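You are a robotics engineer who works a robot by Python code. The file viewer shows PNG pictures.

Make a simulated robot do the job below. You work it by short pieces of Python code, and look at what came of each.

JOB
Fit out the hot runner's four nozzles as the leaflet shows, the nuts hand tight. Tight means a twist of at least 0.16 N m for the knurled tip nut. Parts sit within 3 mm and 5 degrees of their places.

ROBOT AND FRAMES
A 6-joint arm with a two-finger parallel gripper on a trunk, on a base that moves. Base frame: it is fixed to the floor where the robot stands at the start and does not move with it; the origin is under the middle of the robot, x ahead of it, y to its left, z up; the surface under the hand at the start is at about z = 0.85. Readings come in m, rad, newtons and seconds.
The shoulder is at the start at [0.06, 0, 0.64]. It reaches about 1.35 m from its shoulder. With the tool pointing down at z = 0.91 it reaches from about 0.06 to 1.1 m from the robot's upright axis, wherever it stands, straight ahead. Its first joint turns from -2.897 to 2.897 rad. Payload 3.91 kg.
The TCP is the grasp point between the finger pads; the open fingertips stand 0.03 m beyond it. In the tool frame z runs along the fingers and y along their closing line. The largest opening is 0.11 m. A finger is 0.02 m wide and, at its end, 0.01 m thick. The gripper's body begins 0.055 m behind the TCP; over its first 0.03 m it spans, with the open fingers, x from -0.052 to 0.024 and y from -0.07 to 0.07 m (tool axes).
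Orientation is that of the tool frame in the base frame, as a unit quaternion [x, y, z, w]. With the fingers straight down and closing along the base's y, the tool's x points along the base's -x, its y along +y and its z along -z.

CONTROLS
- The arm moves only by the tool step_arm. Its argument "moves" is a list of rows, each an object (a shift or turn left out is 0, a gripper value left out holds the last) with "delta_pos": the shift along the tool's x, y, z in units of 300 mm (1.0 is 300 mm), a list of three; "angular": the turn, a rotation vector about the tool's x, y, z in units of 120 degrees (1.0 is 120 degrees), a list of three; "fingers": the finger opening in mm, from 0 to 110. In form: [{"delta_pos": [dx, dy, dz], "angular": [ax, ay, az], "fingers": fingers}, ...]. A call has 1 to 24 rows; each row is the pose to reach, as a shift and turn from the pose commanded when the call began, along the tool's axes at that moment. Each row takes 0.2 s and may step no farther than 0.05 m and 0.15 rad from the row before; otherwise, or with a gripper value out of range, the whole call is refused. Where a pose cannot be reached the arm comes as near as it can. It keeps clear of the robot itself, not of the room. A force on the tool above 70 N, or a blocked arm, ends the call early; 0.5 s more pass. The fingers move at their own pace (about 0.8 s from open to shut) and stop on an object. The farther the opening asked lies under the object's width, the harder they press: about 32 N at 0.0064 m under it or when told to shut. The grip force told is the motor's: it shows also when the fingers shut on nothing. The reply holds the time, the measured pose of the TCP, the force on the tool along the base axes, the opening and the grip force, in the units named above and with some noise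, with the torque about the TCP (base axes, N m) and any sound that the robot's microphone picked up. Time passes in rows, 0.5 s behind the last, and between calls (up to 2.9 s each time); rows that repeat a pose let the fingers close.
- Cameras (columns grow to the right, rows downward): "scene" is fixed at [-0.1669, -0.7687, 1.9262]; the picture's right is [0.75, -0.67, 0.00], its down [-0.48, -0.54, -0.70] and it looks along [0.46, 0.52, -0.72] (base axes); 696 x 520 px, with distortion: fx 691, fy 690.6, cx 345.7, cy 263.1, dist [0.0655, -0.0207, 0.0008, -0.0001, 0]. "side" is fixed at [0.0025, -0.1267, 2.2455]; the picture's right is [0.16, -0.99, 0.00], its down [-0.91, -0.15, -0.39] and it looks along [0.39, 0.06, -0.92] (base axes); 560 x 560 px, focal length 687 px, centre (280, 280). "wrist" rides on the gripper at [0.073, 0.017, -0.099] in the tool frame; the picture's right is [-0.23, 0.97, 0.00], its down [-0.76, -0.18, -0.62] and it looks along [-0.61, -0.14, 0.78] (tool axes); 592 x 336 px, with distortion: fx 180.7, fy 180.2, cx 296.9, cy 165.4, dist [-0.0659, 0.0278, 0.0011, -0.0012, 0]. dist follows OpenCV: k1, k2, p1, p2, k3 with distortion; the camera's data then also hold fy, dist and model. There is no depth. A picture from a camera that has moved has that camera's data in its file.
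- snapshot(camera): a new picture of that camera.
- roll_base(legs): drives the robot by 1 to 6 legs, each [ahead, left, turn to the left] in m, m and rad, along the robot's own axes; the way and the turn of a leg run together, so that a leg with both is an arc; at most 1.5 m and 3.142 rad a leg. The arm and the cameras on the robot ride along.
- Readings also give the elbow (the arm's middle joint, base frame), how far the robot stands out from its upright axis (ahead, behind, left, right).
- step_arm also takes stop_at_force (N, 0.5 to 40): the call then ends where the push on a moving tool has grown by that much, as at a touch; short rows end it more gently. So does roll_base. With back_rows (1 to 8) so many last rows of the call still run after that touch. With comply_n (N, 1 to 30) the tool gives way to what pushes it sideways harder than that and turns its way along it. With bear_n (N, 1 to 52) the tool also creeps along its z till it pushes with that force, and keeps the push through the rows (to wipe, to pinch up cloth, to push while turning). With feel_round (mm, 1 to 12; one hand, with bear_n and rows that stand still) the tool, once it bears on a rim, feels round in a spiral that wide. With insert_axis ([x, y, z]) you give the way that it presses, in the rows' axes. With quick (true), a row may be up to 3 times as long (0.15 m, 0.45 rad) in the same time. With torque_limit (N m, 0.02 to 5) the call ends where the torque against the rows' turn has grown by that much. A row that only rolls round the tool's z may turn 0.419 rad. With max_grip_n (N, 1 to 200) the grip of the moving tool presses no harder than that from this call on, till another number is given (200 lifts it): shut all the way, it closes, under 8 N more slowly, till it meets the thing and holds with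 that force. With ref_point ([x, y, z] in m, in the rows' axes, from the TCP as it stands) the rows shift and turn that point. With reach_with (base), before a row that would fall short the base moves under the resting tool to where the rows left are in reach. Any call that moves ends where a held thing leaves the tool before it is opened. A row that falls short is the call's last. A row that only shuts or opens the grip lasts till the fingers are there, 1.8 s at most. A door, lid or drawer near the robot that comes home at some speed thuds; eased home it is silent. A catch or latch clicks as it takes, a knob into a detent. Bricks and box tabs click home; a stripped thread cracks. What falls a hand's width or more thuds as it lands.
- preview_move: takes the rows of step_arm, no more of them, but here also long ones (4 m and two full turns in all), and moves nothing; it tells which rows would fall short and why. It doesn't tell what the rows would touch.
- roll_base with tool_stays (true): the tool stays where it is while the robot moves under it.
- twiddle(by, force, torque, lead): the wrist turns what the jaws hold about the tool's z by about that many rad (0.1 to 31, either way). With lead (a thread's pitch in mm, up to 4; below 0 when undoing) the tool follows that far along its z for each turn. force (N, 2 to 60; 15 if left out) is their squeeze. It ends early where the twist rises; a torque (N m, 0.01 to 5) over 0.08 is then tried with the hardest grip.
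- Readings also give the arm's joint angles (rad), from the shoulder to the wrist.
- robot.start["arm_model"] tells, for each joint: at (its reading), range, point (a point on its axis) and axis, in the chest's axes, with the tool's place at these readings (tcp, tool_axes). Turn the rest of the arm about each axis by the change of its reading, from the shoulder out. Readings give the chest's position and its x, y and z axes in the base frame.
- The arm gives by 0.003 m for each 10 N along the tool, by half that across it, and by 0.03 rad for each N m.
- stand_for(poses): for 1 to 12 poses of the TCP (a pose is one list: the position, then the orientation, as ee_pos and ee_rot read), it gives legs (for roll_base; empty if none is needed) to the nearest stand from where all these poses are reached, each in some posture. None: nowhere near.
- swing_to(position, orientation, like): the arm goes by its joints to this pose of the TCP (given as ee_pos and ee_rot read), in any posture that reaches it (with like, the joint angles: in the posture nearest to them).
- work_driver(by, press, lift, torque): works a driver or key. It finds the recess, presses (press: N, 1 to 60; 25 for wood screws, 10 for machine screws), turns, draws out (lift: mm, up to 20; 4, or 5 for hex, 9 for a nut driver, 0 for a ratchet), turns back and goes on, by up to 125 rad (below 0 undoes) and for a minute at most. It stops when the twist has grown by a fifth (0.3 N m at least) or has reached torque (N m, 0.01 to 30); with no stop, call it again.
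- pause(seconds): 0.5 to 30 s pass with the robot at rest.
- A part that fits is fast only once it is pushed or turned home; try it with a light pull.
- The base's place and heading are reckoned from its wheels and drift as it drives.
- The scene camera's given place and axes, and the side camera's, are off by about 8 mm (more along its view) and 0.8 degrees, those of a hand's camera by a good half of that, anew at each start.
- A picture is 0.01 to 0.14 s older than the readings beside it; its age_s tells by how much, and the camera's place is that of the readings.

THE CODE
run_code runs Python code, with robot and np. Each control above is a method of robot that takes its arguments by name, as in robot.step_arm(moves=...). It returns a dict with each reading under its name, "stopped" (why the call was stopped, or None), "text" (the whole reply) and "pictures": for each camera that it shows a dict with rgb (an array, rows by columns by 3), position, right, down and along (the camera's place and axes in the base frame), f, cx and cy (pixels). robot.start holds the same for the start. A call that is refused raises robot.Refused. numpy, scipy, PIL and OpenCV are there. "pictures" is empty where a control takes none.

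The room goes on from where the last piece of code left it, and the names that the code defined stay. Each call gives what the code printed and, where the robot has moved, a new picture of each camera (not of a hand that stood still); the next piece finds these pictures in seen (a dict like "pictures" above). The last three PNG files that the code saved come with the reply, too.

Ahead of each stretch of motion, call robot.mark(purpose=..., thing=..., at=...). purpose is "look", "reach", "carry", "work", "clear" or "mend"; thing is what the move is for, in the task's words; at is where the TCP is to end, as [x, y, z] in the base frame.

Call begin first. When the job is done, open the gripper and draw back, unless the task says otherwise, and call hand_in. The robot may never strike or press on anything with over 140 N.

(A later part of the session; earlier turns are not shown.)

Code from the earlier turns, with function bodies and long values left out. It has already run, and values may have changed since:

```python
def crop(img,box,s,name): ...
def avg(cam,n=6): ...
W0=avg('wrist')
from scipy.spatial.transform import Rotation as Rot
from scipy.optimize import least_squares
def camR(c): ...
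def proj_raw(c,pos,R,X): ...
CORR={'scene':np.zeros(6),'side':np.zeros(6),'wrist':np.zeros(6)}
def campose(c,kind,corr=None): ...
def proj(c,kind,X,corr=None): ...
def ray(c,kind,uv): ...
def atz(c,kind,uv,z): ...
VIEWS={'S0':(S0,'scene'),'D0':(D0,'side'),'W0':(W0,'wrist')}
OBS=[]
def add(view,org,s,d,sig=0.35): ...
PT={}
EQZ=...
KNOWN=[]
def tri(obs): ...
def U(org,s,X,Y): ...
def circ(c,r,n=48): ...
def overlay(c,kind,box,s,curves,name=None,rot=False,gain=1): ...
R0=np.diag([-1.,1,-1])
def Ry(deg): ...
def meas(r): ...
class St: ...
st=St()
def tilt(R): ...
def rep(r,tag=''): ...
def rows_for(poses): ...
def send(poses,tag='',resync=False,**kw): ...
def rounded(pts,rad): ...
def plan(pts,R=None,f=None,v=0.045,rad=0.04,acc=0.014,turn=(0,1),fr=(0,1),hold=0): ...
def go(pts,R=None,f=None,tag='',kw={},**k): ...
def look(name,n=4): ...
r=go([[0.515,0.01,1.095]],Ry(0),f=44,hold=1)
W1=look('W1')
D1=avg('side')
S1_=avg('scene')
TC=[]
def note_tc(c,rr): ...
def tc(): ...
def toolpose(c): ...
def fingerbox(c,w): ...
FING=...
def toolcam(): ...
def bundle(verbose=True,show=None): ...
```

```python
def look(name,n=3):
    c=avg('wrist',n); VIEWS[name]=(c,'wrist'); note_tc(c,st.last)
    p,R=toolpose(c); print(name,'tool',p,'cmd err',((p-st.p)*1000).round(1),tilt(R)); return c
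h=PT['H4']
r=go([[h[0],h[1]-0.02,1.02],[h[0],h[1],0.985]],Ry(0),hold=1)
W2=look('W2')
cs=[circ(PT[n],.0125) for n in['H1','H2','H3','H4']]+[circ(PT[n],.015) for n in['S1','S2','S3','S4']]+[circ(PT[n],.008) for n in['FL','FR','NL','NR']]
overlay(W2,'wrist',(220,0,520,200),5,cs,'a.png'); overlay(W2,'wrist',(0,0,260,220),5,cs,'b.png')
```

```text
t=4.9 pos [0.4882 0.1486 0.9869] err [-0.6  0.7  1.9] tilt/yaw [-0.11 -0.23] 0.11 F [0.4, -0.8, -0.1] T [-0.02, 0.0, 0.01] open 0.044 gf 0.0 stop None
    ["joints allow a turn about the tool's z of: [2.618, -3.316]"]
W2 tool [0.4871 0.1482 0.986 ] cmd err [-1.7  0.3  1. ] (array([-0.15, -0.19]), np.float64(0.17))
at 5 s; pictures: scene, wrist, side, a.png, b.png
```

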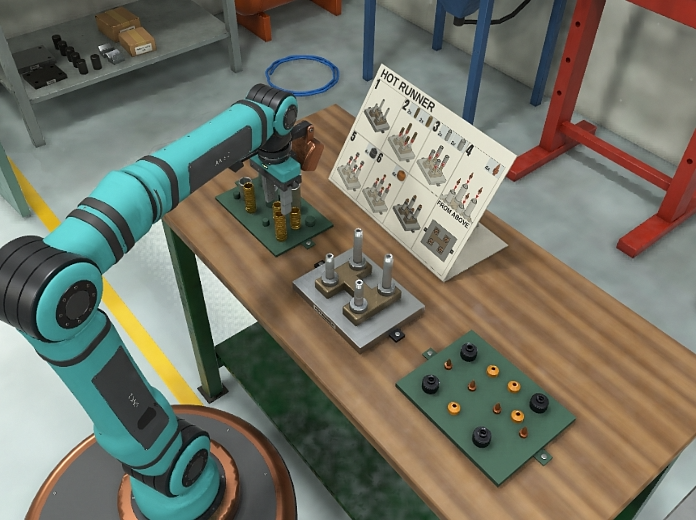

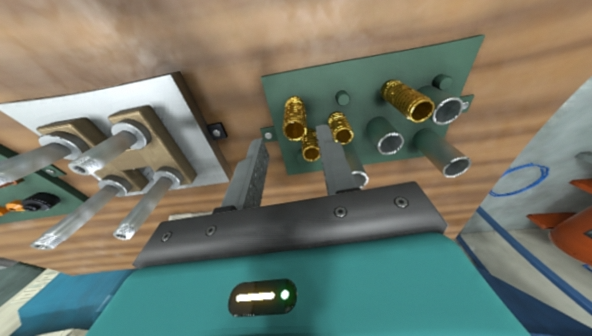

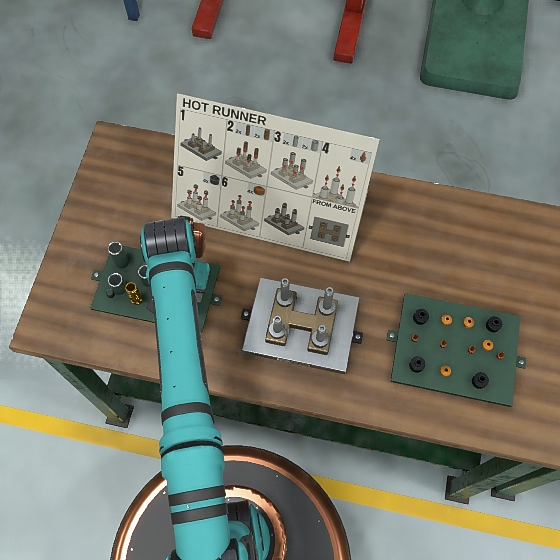

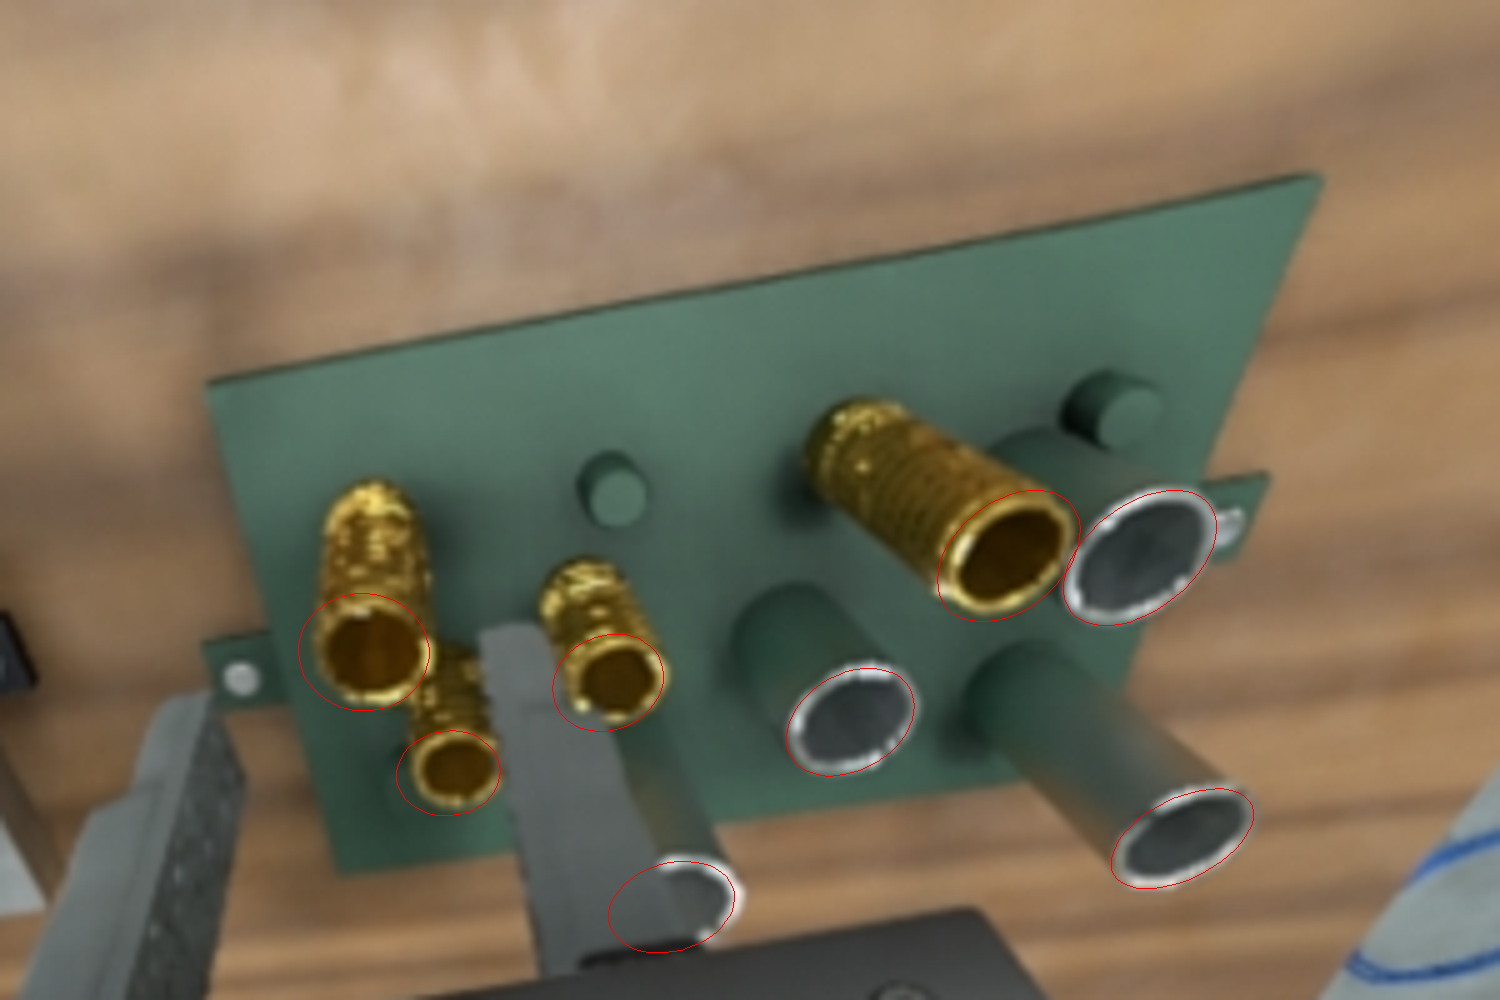

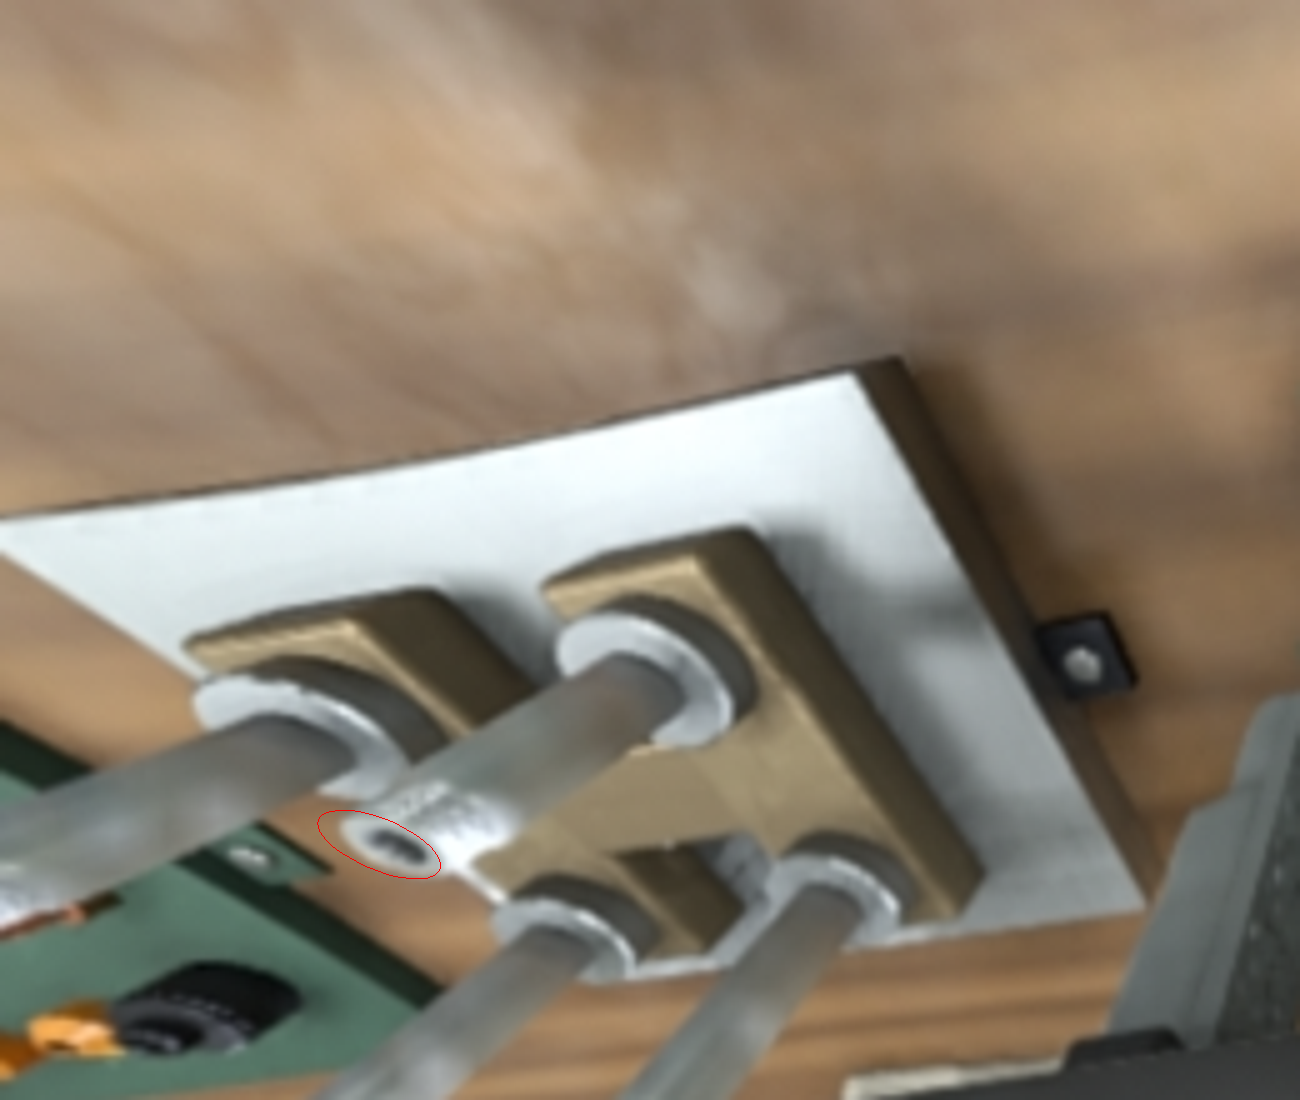

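```python
add('W2',(220,0),5,dict(H4=(373,656),H3=(457,768),H2=(617,680),H1=(1008,552),S2=(1140,557),S3=(853,717),S1=(1182,838),bLR=(241,678),Lnr=(208,386),Lnl=(1325,180),Lfr=(341,879)),0.35)
add('W2',(0,0),5,dict(NL=(394,847),bML=(1081,664),Pnl=(852,373),Pfl=(1146,906),bRL=(252,856)),0.4)
bundle(show=['FL','FR','NL','NR','H1','H2','H3','H4','Lnr','Rnl','Pnl'])
print([ (t[0]*1000).round(1) for t in TC])
cs=[circ(PT[n],.0115) for n in['H1','H2','H3','H4']]+[circ(PT[n],.0145) for n in['S1','S2','S3','S4']]+fingerbox(W2,.044)
overlay(W2,'wrist',(230,80,410,200),8,cs,'a.png')
```

```text
scene [ 0.0076  0.0029  0.0135  0.0041  0.0099 -0.001 ]
side [-0.0023 -0.0063 -0.0004 -0.003   0.0009  0.0005]
wrist [ 0.0053 -0.0018 -0.0039  0.002   0.002   0.0029]
fing [[-0.3, -0.5], [0.5, -0.7], [0.8, 0.8], [-0.1, -1.1], [-0.5, 1.0], [-0.5, 0.1], [0.5, 0.6]]
S0 rms 0.20 [] 
D0 rms 0.19 [] 
W0 rms 0.35 [('N3', [-1.1, 1.1])] [-0.1563  0.1817 -0.1022 -0.237  -0.7751 -0.6295]
W1 rms 0.30 [('N1', [0.3, 1.8])] [ 0.2083 -0.259   0.2709  0.6287  1.6469  0.5202]
D1 rms 0.37 [] 
W2 rms 0.29 [('Lfr', [-0.1, -1.0])] [-0.0505  0.0424 -0.18   -0.2322 -0.5963  0.3199]
FL [ 0.5358 -0.0486  0.9882] [0.7 0.5 1. ]
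FR [ 0.531  -0.1384  0.9882] [0.8 0.7 1. ]
NL [ 0.4644 -0.0447  0.964 ] [0.6 0.6 0.9]
NR [ 0.4589 -0.1351  0.9638] [0.8 0.7 1. ]
H1 [0.4969 0.2692 0.9287] [0.8 0.8 1.2]
H2 [0.5222 0.199  0.9042] [0.8 0.6 1.2]
H3 [0.5383 0.1587 0.9042] [0.8 0.5 1.1]
H4 [0.4907 0.1493 0.9288] [0.7 0.5 1.1]
Lnr [0.4497 0.1174 0.8527] [0.7 0.5 1.2]
Rnl [ 0.4062 -0.293   0.8567] [1.2 1.  1.2]
Pnl [0.4192 0.0216 0.8669] [0.7 0.6 1.1]
[array([ 71.8,  15.8, -99. ]), array([ 73. ,  16.4, -99.4]), array([ 74. ,  15.4, -97.9])]
at 5 s; pictures: a.png
```

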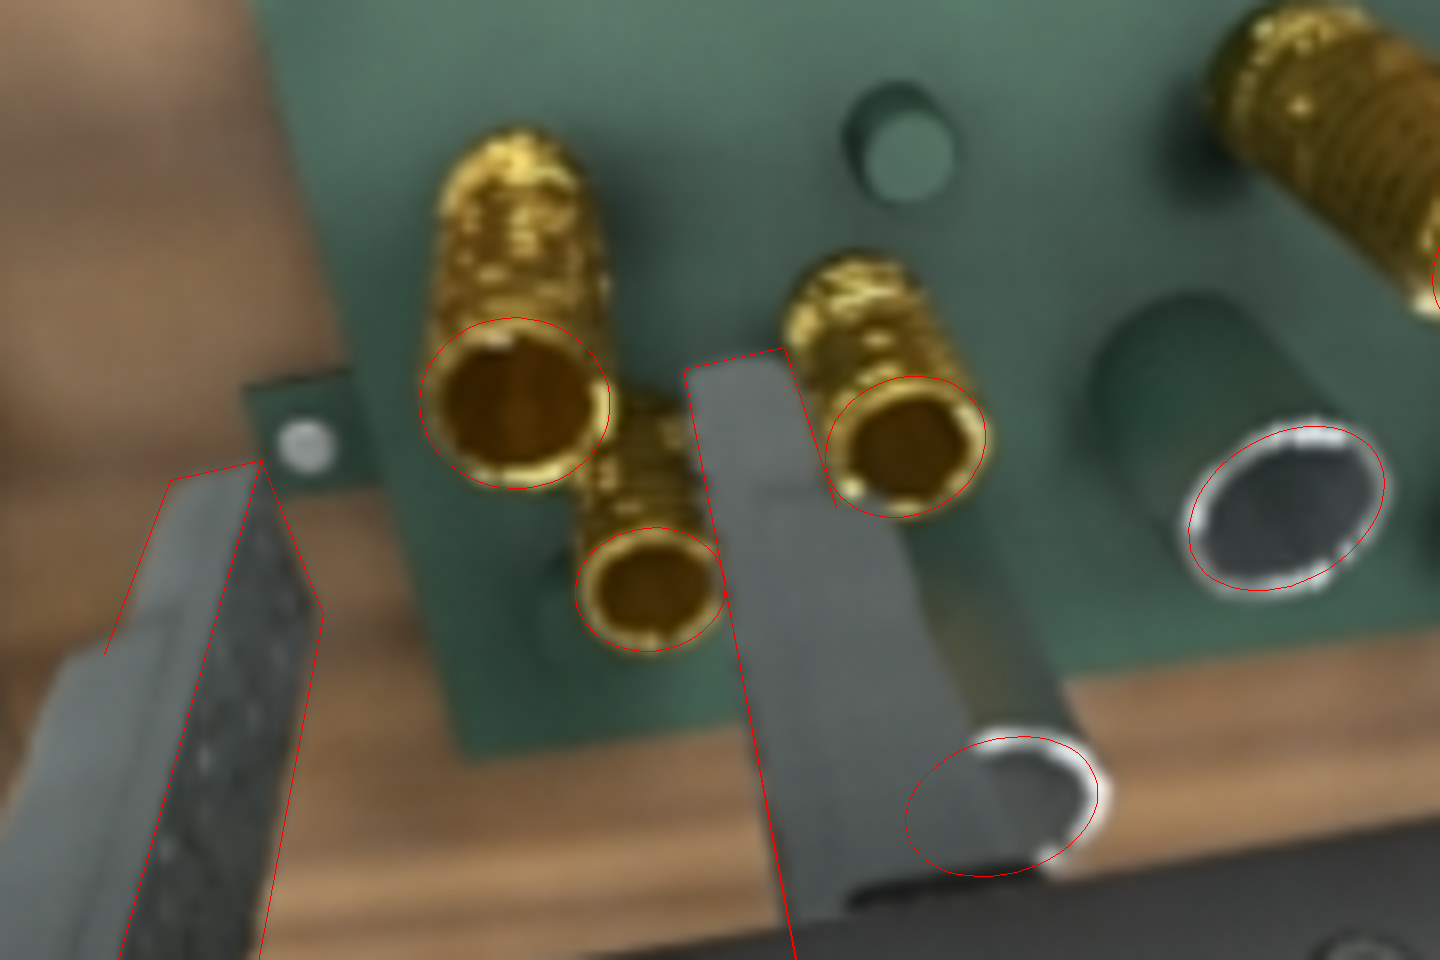

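```python
_tc_live=tc
TCF=_tc_live()
def tc(): return TCF
def refit(**k):
    global TCF
    TCF=_tc_live(); bundle(**k)
def look(name='tmp',n=3,quiet=False):
    c=avg('wrist',n); VIEWS[name]=(c,'wrist'); note_tc(c,st.last)
    p,R=toolpose(c); st.err=p-st.p; st.tp,st.tR=p,R
    if not quiet: print(name,'tool',p,'cmd err',(st.err*1000).round(1),*tilt(R))
    return c
st.err=toolpose(W2)[0]-st.p
h=PT['H4']; g=np.array([h[0],h[1],0.934])
robot.mark(purpose='reach',thing='long heater coil',at=g.tolist())
r=go([g-st.err],f=36)
W3=look('W3')
cs=[circ(PT['H4'],.0115)]+fingerbox(W3,.036)
overlay(W3,'wrist',(220,70,380,220),7,cs,'a.png')
```

```text
t=6.1 pos [0.4907 0.1495 0.933 ] err [-1.7  0.5 -0. ] tilt/yaw [-0.11  0.  ] -0.0 F [0.0, 0.3, 0.0] T [-0.01, -0.01, 0.0] open 0.0356 gf 0.0 stop None
    ["joints allow a turn about the tool's z of: [2.618, -3.316]"]
W3 tool [0.4914 0.1498 0.9339] cmd err [-0.9  0.8  0.9] [-0.25 -0.26] 0.22
at 6 s; pictures: scene, wrist, side, a.png
```

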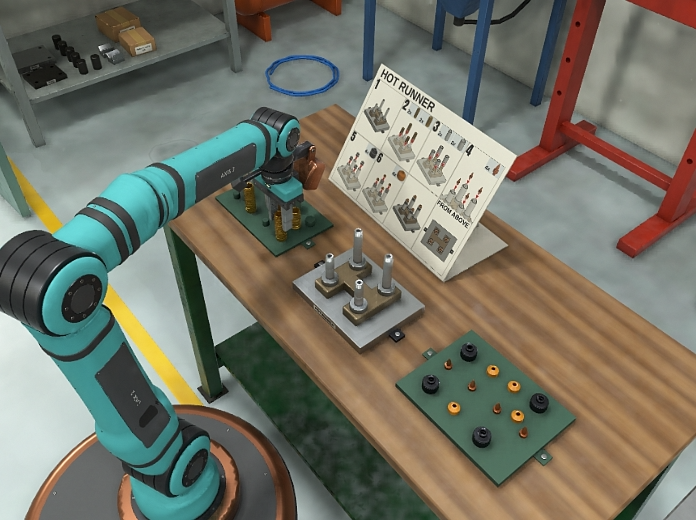

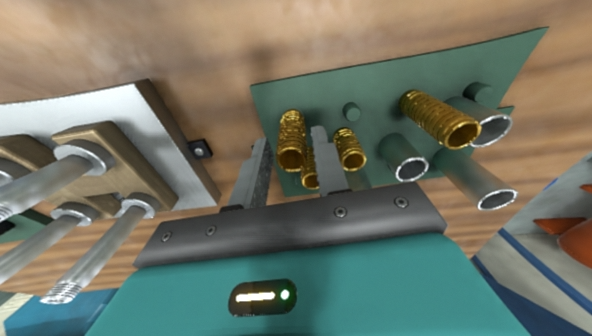

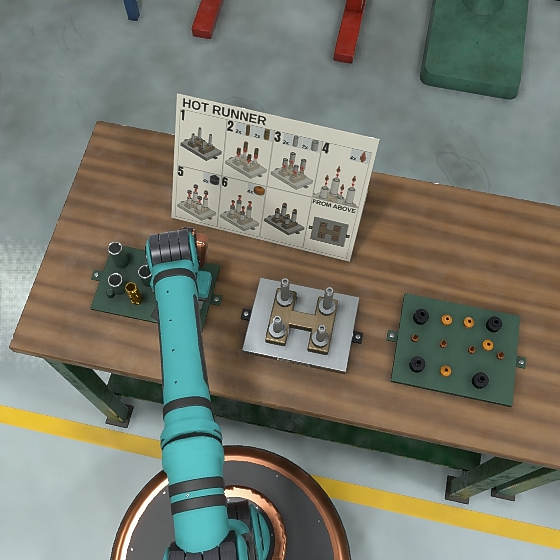

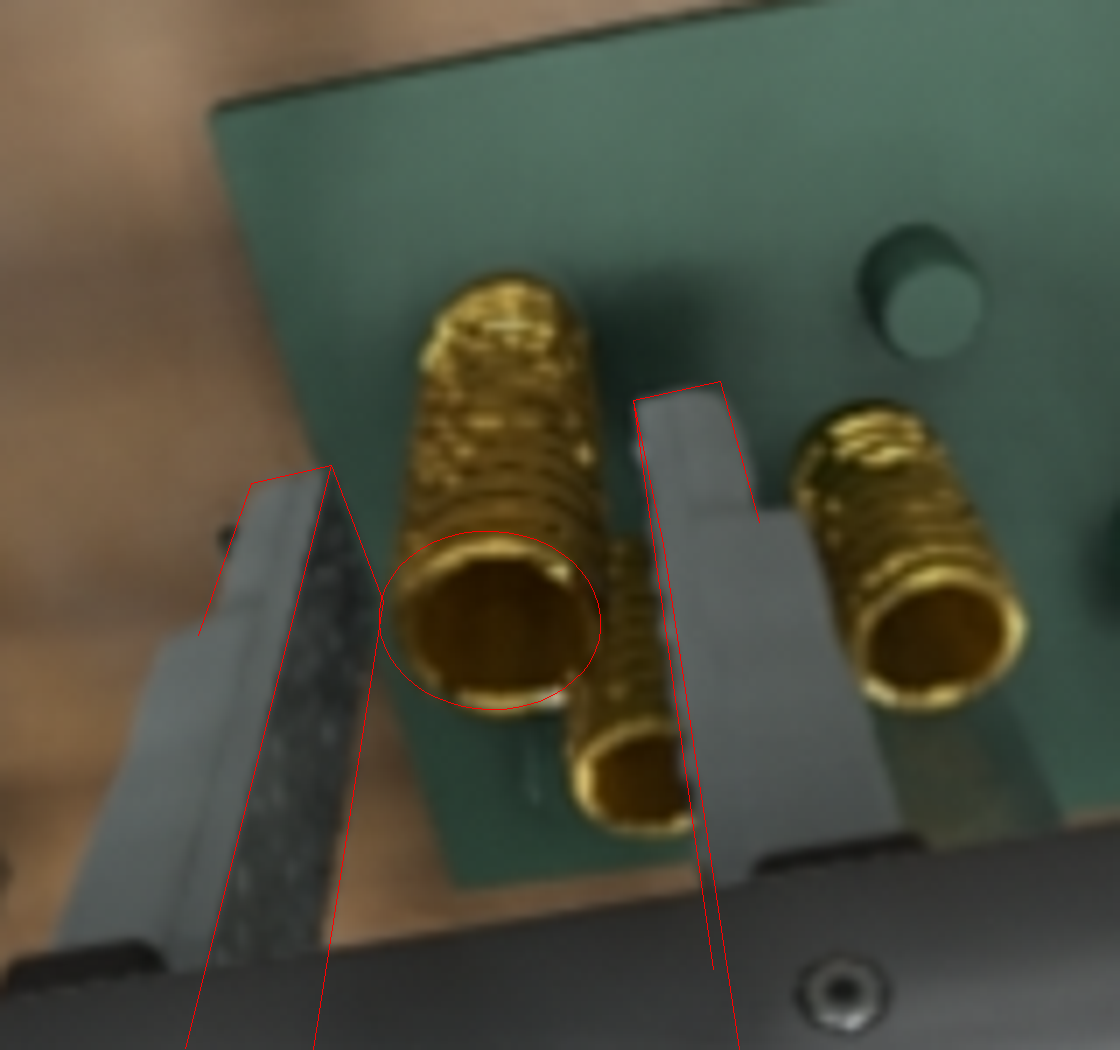

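```python
add('W3',(220,70),7,dict(H4=(497,626),H2=(938,636),Lnr=(210,110),Lfr=(458,891)),0.35)
def grip(f=0,n=20,tag='grip'):
    return send([(st.p,st.R,f)],tag,max_grip_n=n)
r=grip(0,20)
W4=look('W4')
print(W3['position'],W4['position'])
cs=[circ(PT['H4'],.0115)]+fingerbox(W4,r['opening'])
overlay(W4,'wrist',(220,70,380,220),7,cs,'a.png',gain=1.4)
crop(W3['rgb'],(0,60,260,320),5,'b.png');crop(W3['rgb'],(340,10,560,230),6,'c.png')
```

```text
grip t=7.1 pos [0.4904 0.1491 0.9329] err [-2.   0.1 -0.1] tilt/yaw [0.   0.23] -0.11 F [0.2, 0.1, -0.1] T [0.03, -0.06, 0.01] open 0.0242 gf 18.3 stop None
    ['mean force: [-0.21, 0.15, 0.02]', "joints allow a turn about the tool's z of: [2.618, -3.316]"]
W4 tool [0.4911 0.1493 0.934 ] cmd err [-1.2  0.3  1. ] [0.06 0.11] 0.1
[0.4189 0.1659 1.0329] [0.4181 0.1649 1.0327]
at 7 s; pictures: scene, wrist, side, a.png, b.png, c.png
```

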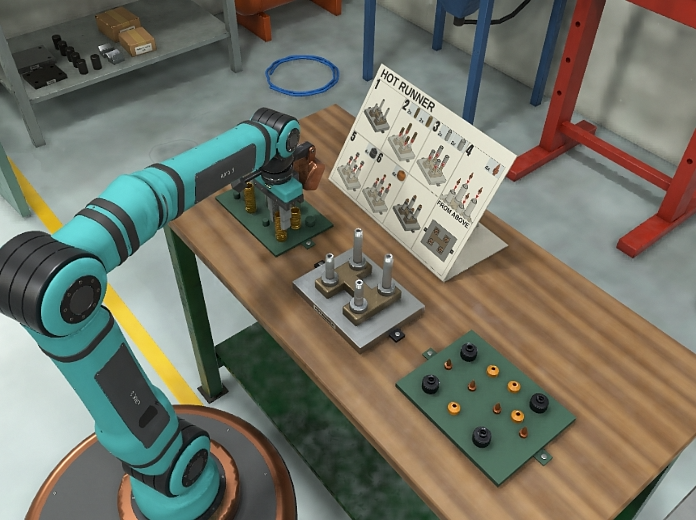

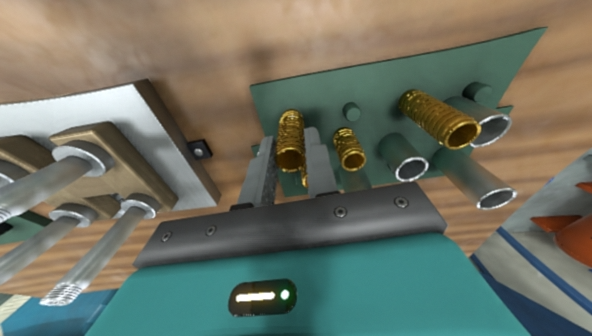

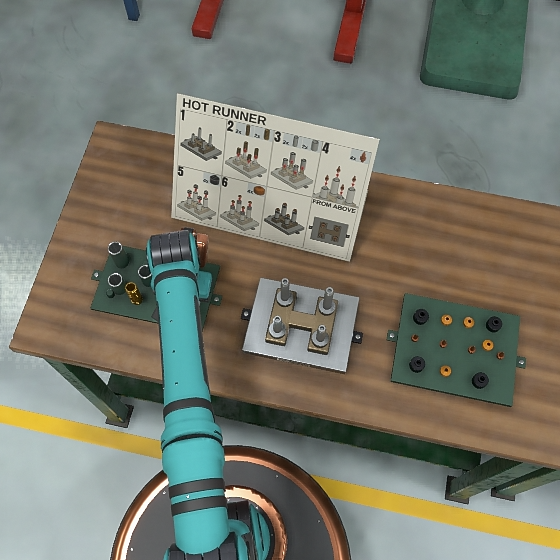

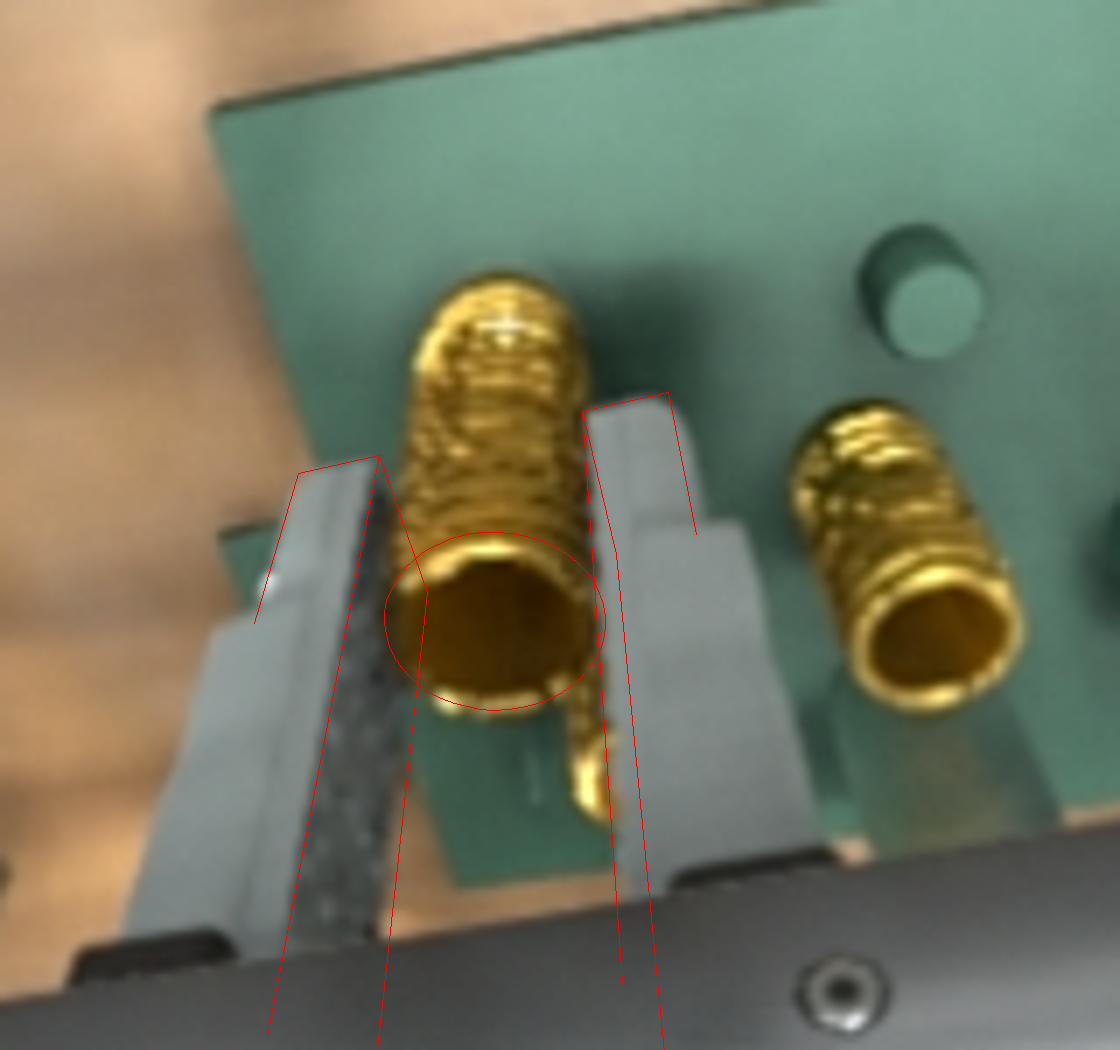

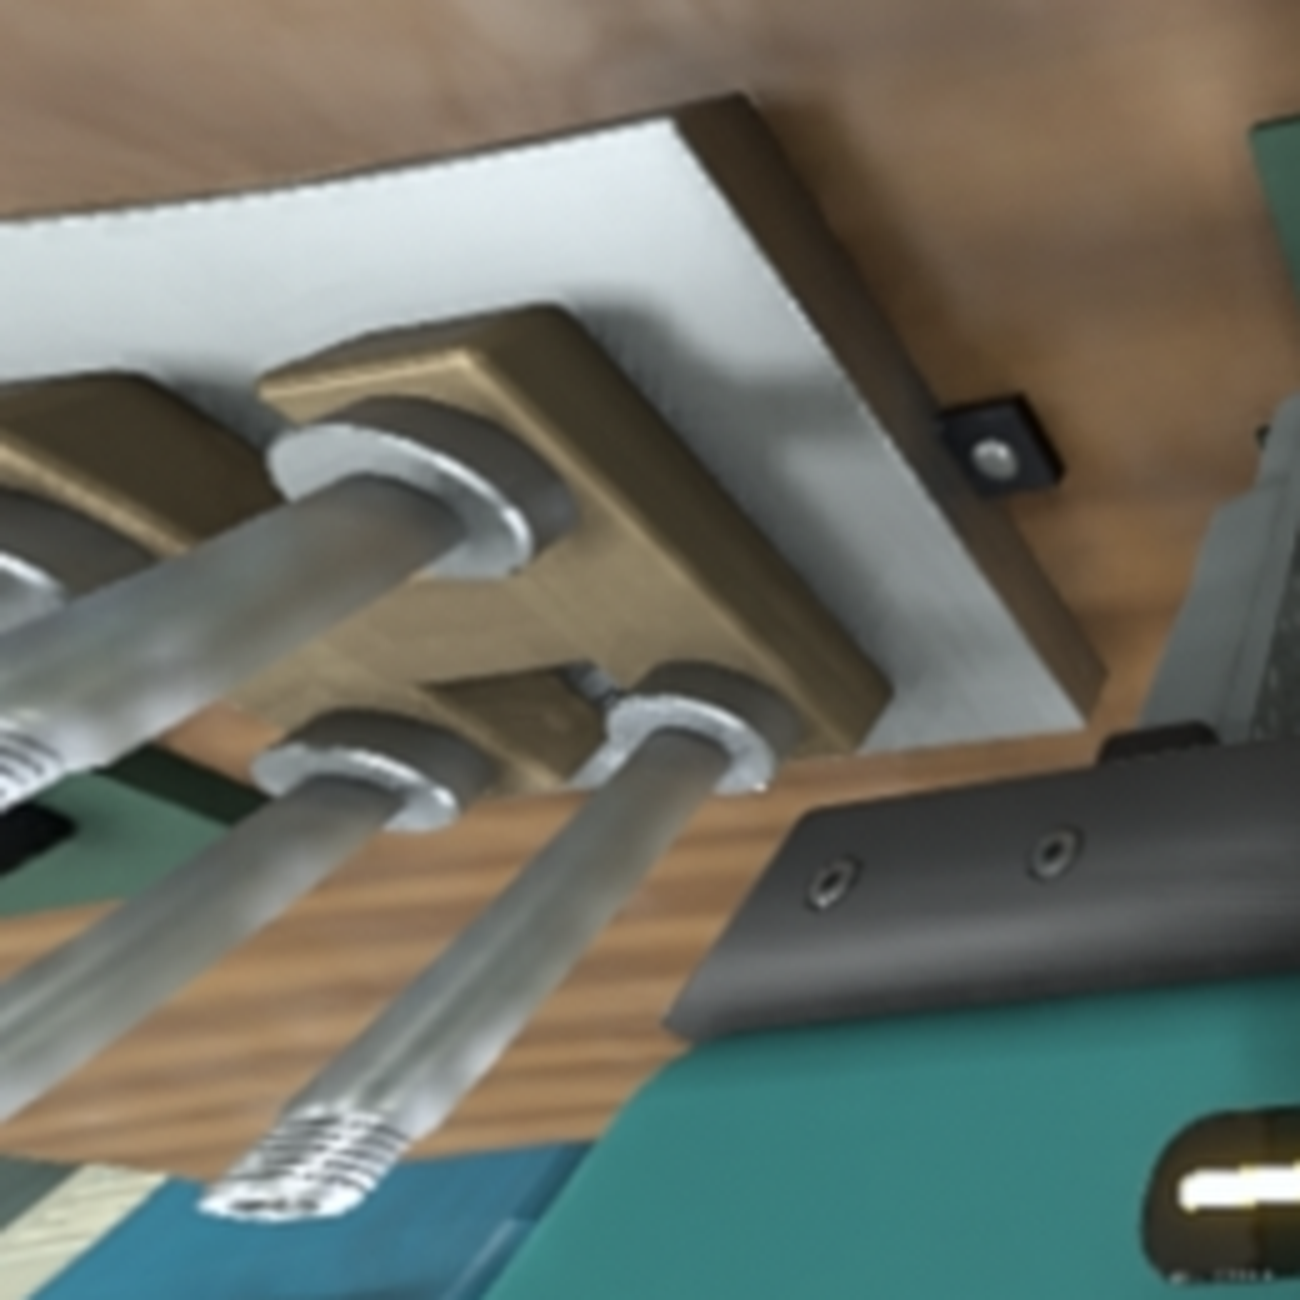

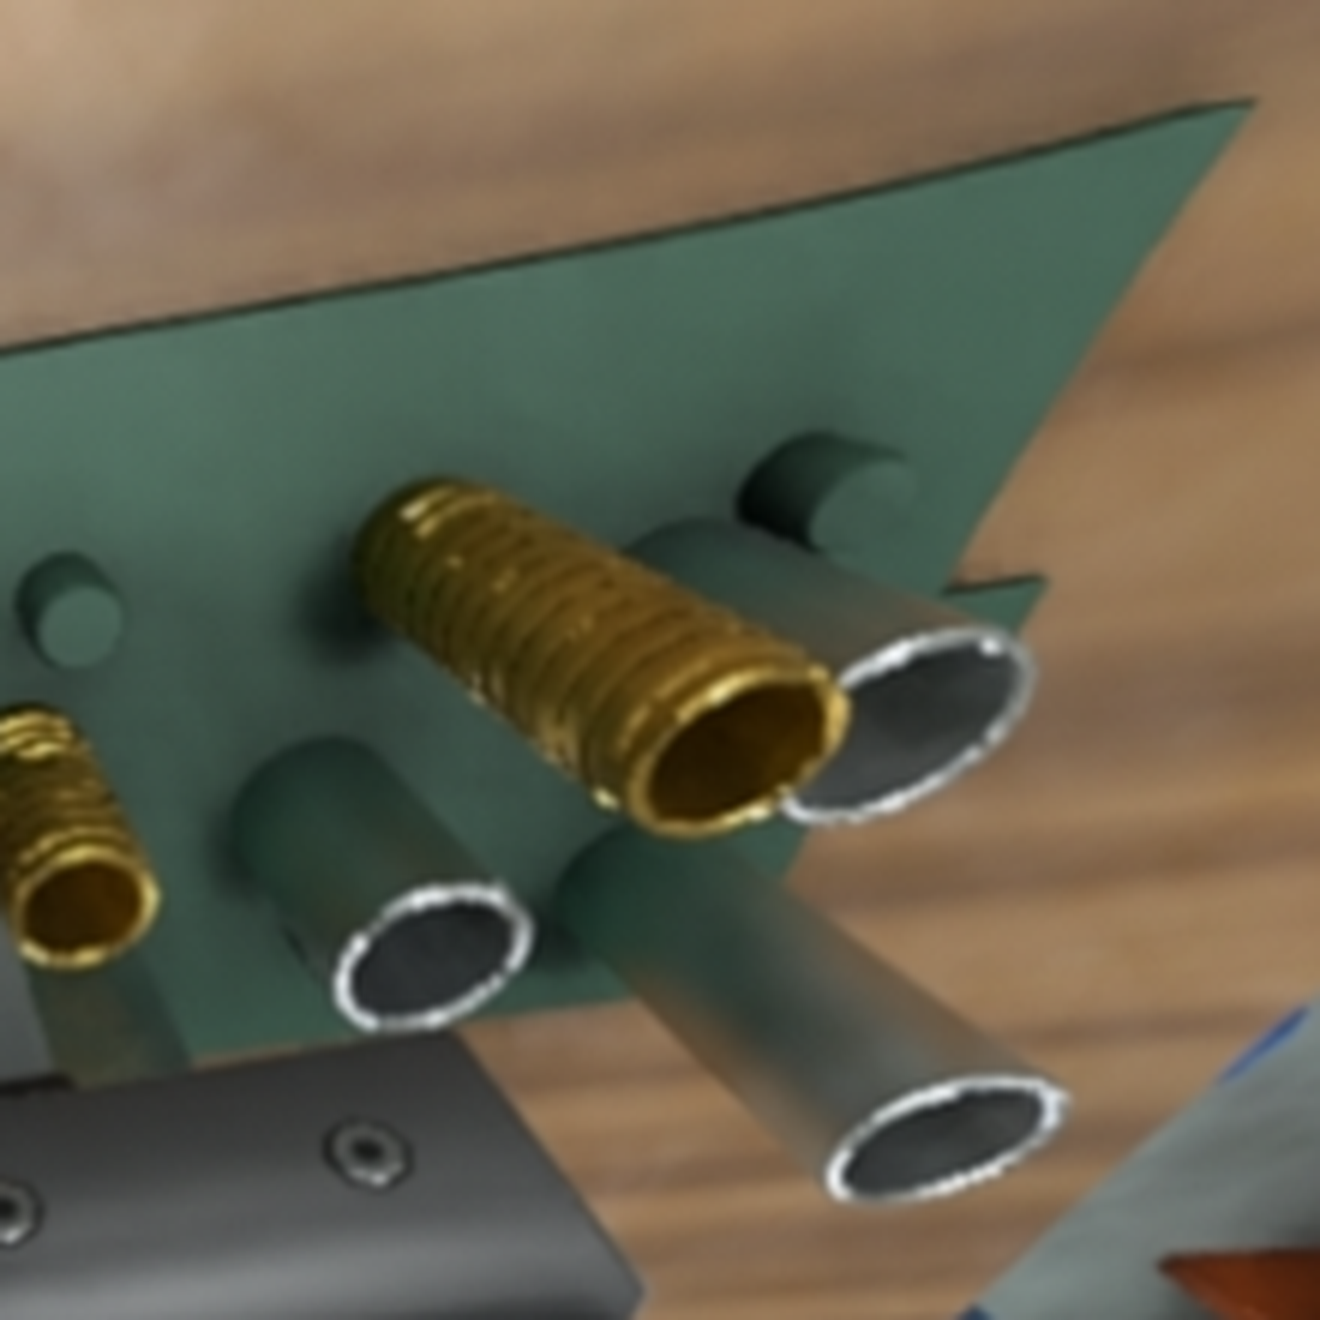

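```python
from scipy.ndimage import map_coordinates, gaussian_filter
from scipy.optimize import minimize
TCF=(np.array([0.073,0.0165,-0.099]),_tc_live()[1])
def setpose(c,p,R):
    t,Q=TCF; M=R@Q; c.update(position=p+R@t,right=M[:,0],down=M[:,1],along=M[:,2])
def fuse(c,pm,Rm,Rc=None):
    pc,Rk=toolpose(c); Rs=[Rm,Rk]+([Rc] if Rc is not None else [])
    R=Rot.from_matrix(np.array(Rs)).mean().as_matrix()
    pc=c['position']-R@TCF[0]
    setpose(c,(pm+pc)/2,R)
for i,c in enumerate([W0,W1,W2,W3,W4]):
    Rm=camR(c)@TC[i][1].as_matrix().T; pm=c['position']-Rm@TC[i][0]; fuse(c,pm,Rm,R0)
p34=(toolpose(W3)[0]+toolpose(W4)[0])/2; R34=Rot.from_matrix(np.array([toolpose(W3)[1],toolpose(W4)[1]])).mean().as_matrix()
setpose(W3,p34,R34); setpose(W4,p34,R34)
def look(name='tmp',n=3,quiet=False,free=True):
    c=avg('wrist',n); VIEWS[name]=(c,'wrist'); note_tc(c,st.last)
    fuse(c,*meas(st.last),st.R if free else None)
    p,R=toolpose(c); st.err=p-st.p; st.tp,st.tR=p,R; c['cmd']=st.p.copy()
    if not quiet: print(name,'tool',p,'cmd err',(st.err*1000).round(1),*tilt(R))
    return c
add('W3',(0,60),5,dict(Pnl=(671,119),bML=(993,457),Pfl=(1086,726)),0.4)
add('W3',(340,10),6,dict(H1=(737,749),S3=(432,957),S1=(945,1139),S2=(903,724),Lnl=(1256,101)),0.5)
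bundle(show=['FL','FR','NL','NR','H1','H2','H3','H4','S1','S2','S3','S4','Lnr','Rnl','Pnl'])
def intool(c,uv,zt):
    T=toolcam(); p,v=ray(T,'wrist',uv); return p+v*(zt-p[2])/v[2]
print('held',intool(W4,U((220,70),7,494,625),p34[2]-PT['H4'][2]), p34)
```

```text
scene [0.0055 0.0038 0.0143 0.0046 0.0113 0.0017]
side [-0.0026 -0.0062  0.0001 -0.0031  0.0012  0.0037]
wrist [ 0.0051 -0.0016 -0.0036  0.003  -0.0003  0.0058]
fing [[-0.3, -0.5], [0.4, -0.6], [0.8, 0.8], [-0.1, -1.2], [-0.5, 0.9], [-0.5, 0.2], [0.5, 0.7]]
S0 rms 0.21 [] 
D0 rms 0.20 [] 
W0 rms 0.34 [('N3', [-1.1, 1.0])] [-0.1539  0.2061  0.0074 -0.5541 -0.5194 -0.3817]
W1 rms 0.30 [('N1', [0.3, 1.8])] [ 0.3362 -0.1168  0.1023  0.1456  1.8323  0.7433]
D1 rms 0.37 [] 
W2 rms 0.30 [] [-0.1058 -0.2712 -0.0868  0.3913 -0.1205  0.0387]
W3 rms 0.24 [] [-0.046   0.1563 -0.0473  0.1608 -0.9096 -0.0357]
FL [ 0.5357 -0.0488  0.988 ] [0.7 0.5 1. ]
FR [ 0.5306 -0.1385  0.988 ] [0.7 0.6 1. ]
NL [ 0.4642 -0.0447  0.9639] [0.6 0.5 0.9]
NR [ 0.4585 -0.135   0.9637] [0.7 0.6 0.9]
H1 [0.4979 0.2693 0.9283] [0.7 0.6 1. ]
H2 [0.5229 0.1991 0.904 ] [0.7 0.5 1. ]
H3 [0.5388 0.1586 0.904 ] [0.7 0.5 1. ]
H4 [0.4909 0.1492 0.9284] [0.6 0.4 1. ]
S1 [0.5805 0.3236 0.9283] [1.  0.9 1.1]
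S2 [0.5187 0.3139 0.903 ] [0.9 0.8 1.1]
S3 [0.5473 0.2547 0.903 ] [0.9 0.7 1.1]
S4 [0.5737 0.2044 0.9284] [0.8 0.7 1.1]
Lnr [0.4497 0.1175 0.8531] [0.6 0.5 1. ]
Rnl [ 0.4053 -0.2926  0.8564] [1.1 0.9 1.1]
Pnl [0.4194 0.022  0.8667] [0.6 0.5 1. ]
held [ 0.0007 -0.0001  0.005 ] [0.491  0.1491 0.9333]
at 7 s; pictures: none, as the robot has not moved
```

```python
n=PT['FL']; hb=0.0805
robot.mark(purpose='carry',thing='long heater coil',at=[n[0],n[1],0.982])
r=go([[st.p[0],st.p[1],1.02],[n[0]-0.01,n[1]+0.05,1.082],[n[0]+.0015,n[1]+.0005,n[2]+hb+0.007]],rad=0.06,hold=1)
W5=look('W5')
def held_curves(c,off,zt,zb,rad):
    p,R=toolpose(c); return [p+circ([off[0],off[1],z],rad)@R.T for z in(zt,zb)]
def nozzle_curves(zc=0.9015):
    cs=[]
    for k in['FL','FR','NL','NR']:
        p=PT[k]; cs+=[circ(p,.007),circ([p[0],p[1],zc],.0175)]
    return cs
overlay(W5,'wrist',(150,0,370,180),7,nozzle_curves()+held_curves(W5,(0.0007,0),.005,hb,.012),'a.png')
```

```text
t=9.6 pos [ 0.537  -0.049   1.0777] err [-0.2 -0.7  2.2] tilt/yaw [-0.11  0.34] -0.11 F [0.3, -0.6, -1.0] T [0.02, 0.0, 0.04] open 0.0242 gf 18.5 stop None
    ["joints allow a turn about the tool's z of: [2.967, -2.793]"]
W5 tool [ 0.5372 -0.0483  1.0773] cmd err [ 0.  -0.   1.8] [-0.05  0.18] -0.0
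at 10 s; pictures: scene, wrist, side, a.png
```

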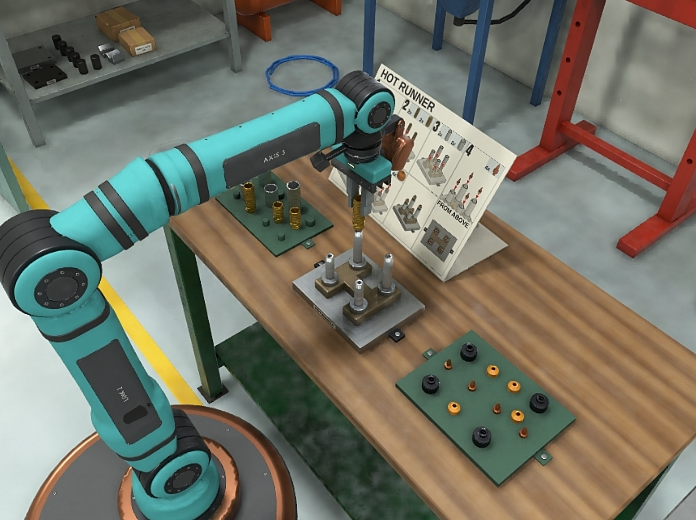

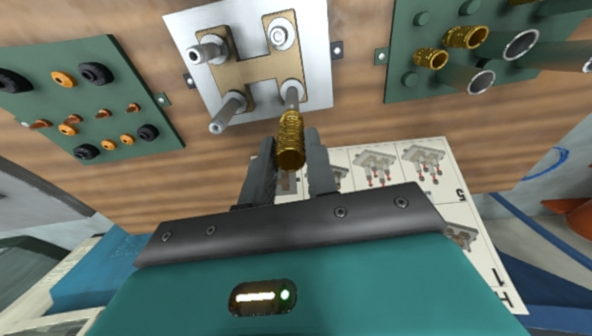

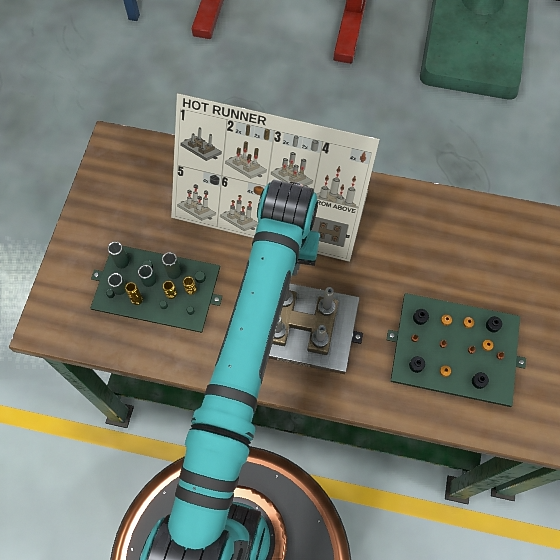

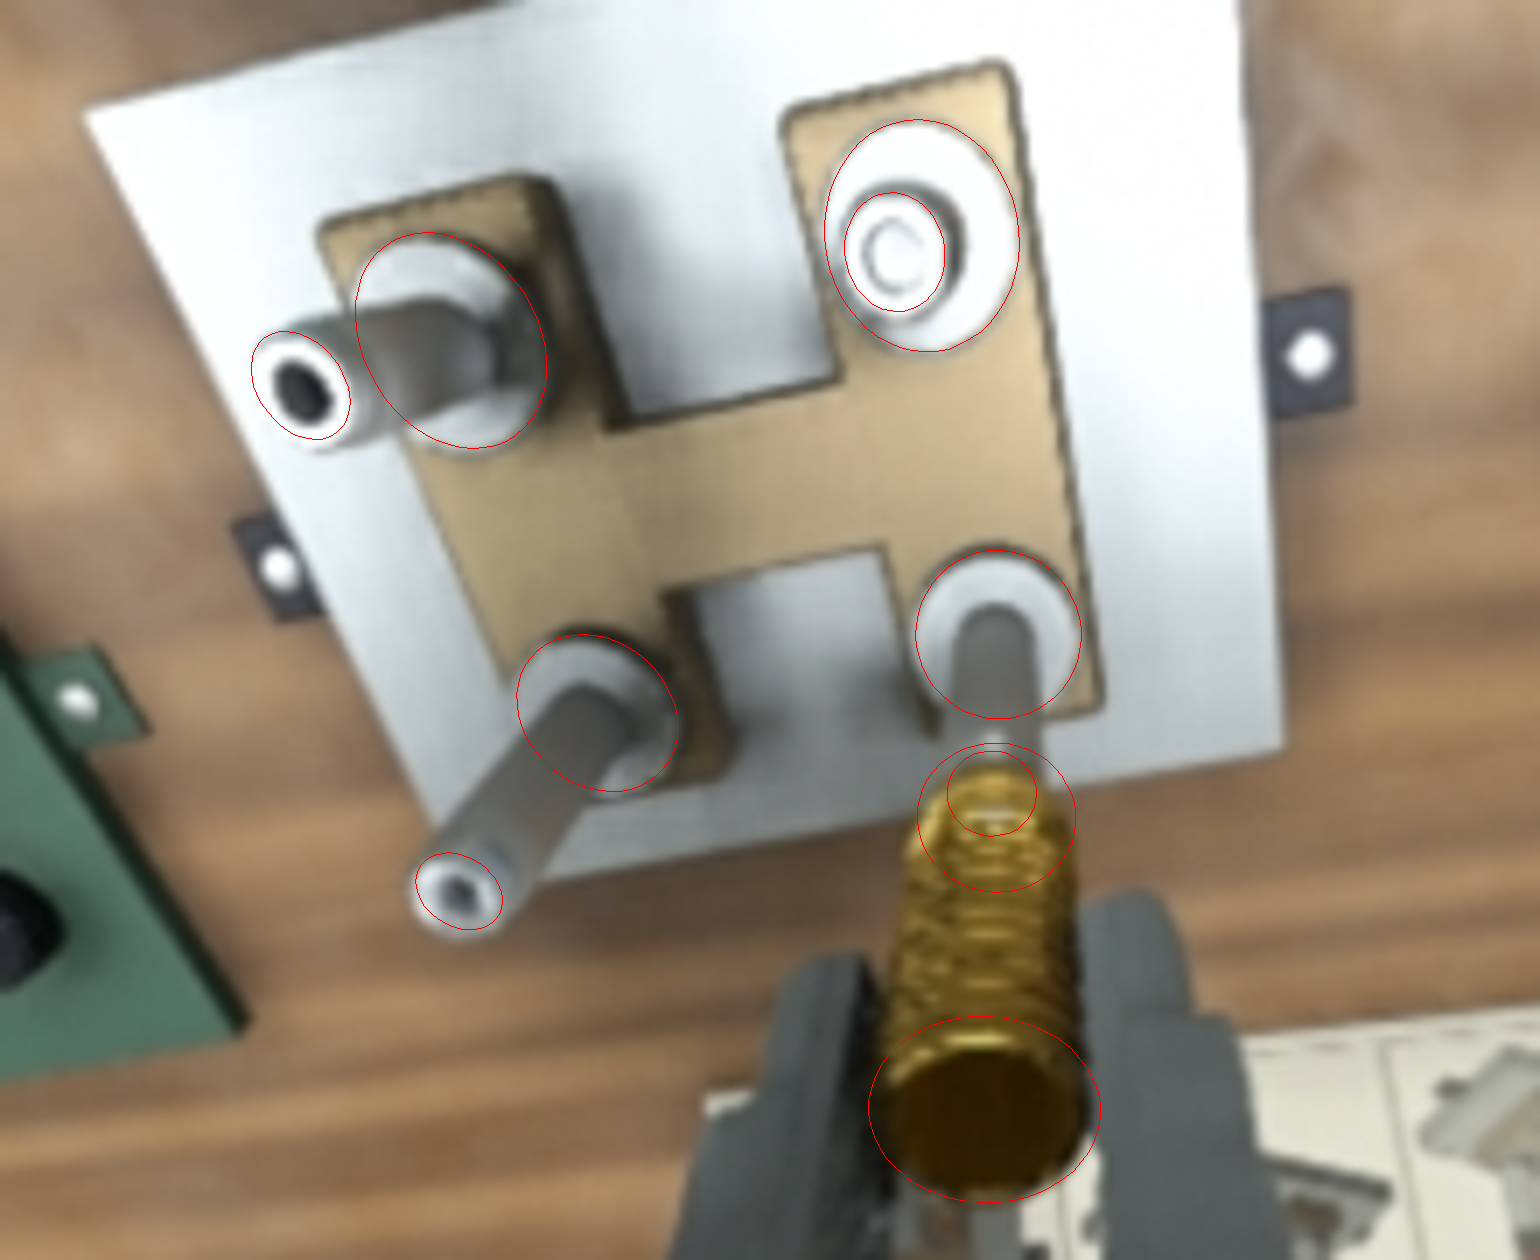

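```python
add('W5',(150,0),7,dict(NR=(302,388),NL=(896,254),FR=(458,894),Pnr=(84,113),Pfl=(1285,748),bML=(1309,354),bMR=(278,567),bRL=(77,701),Rfl=(236,1036)),0.3)
cs=[]
for k in['H1','H2','H4']:
    p=PT[k]; cs+=[circ(p,.012),circ([p[0],p[1],.8531],.012)]
overlay(W3,'wrist',(260,80,490,190),7,cs,'a.png',gain=1.4)
Sx=avg('scene')
overlay(Sx,'scene',(335,185,385,265),14,nozzle_curves()+held_curves(W5,(0.0007,0),.005,hb,.012),'b.png',gain=1.2)
```

```text
at 10 s; pictures: a.png, b.png
```

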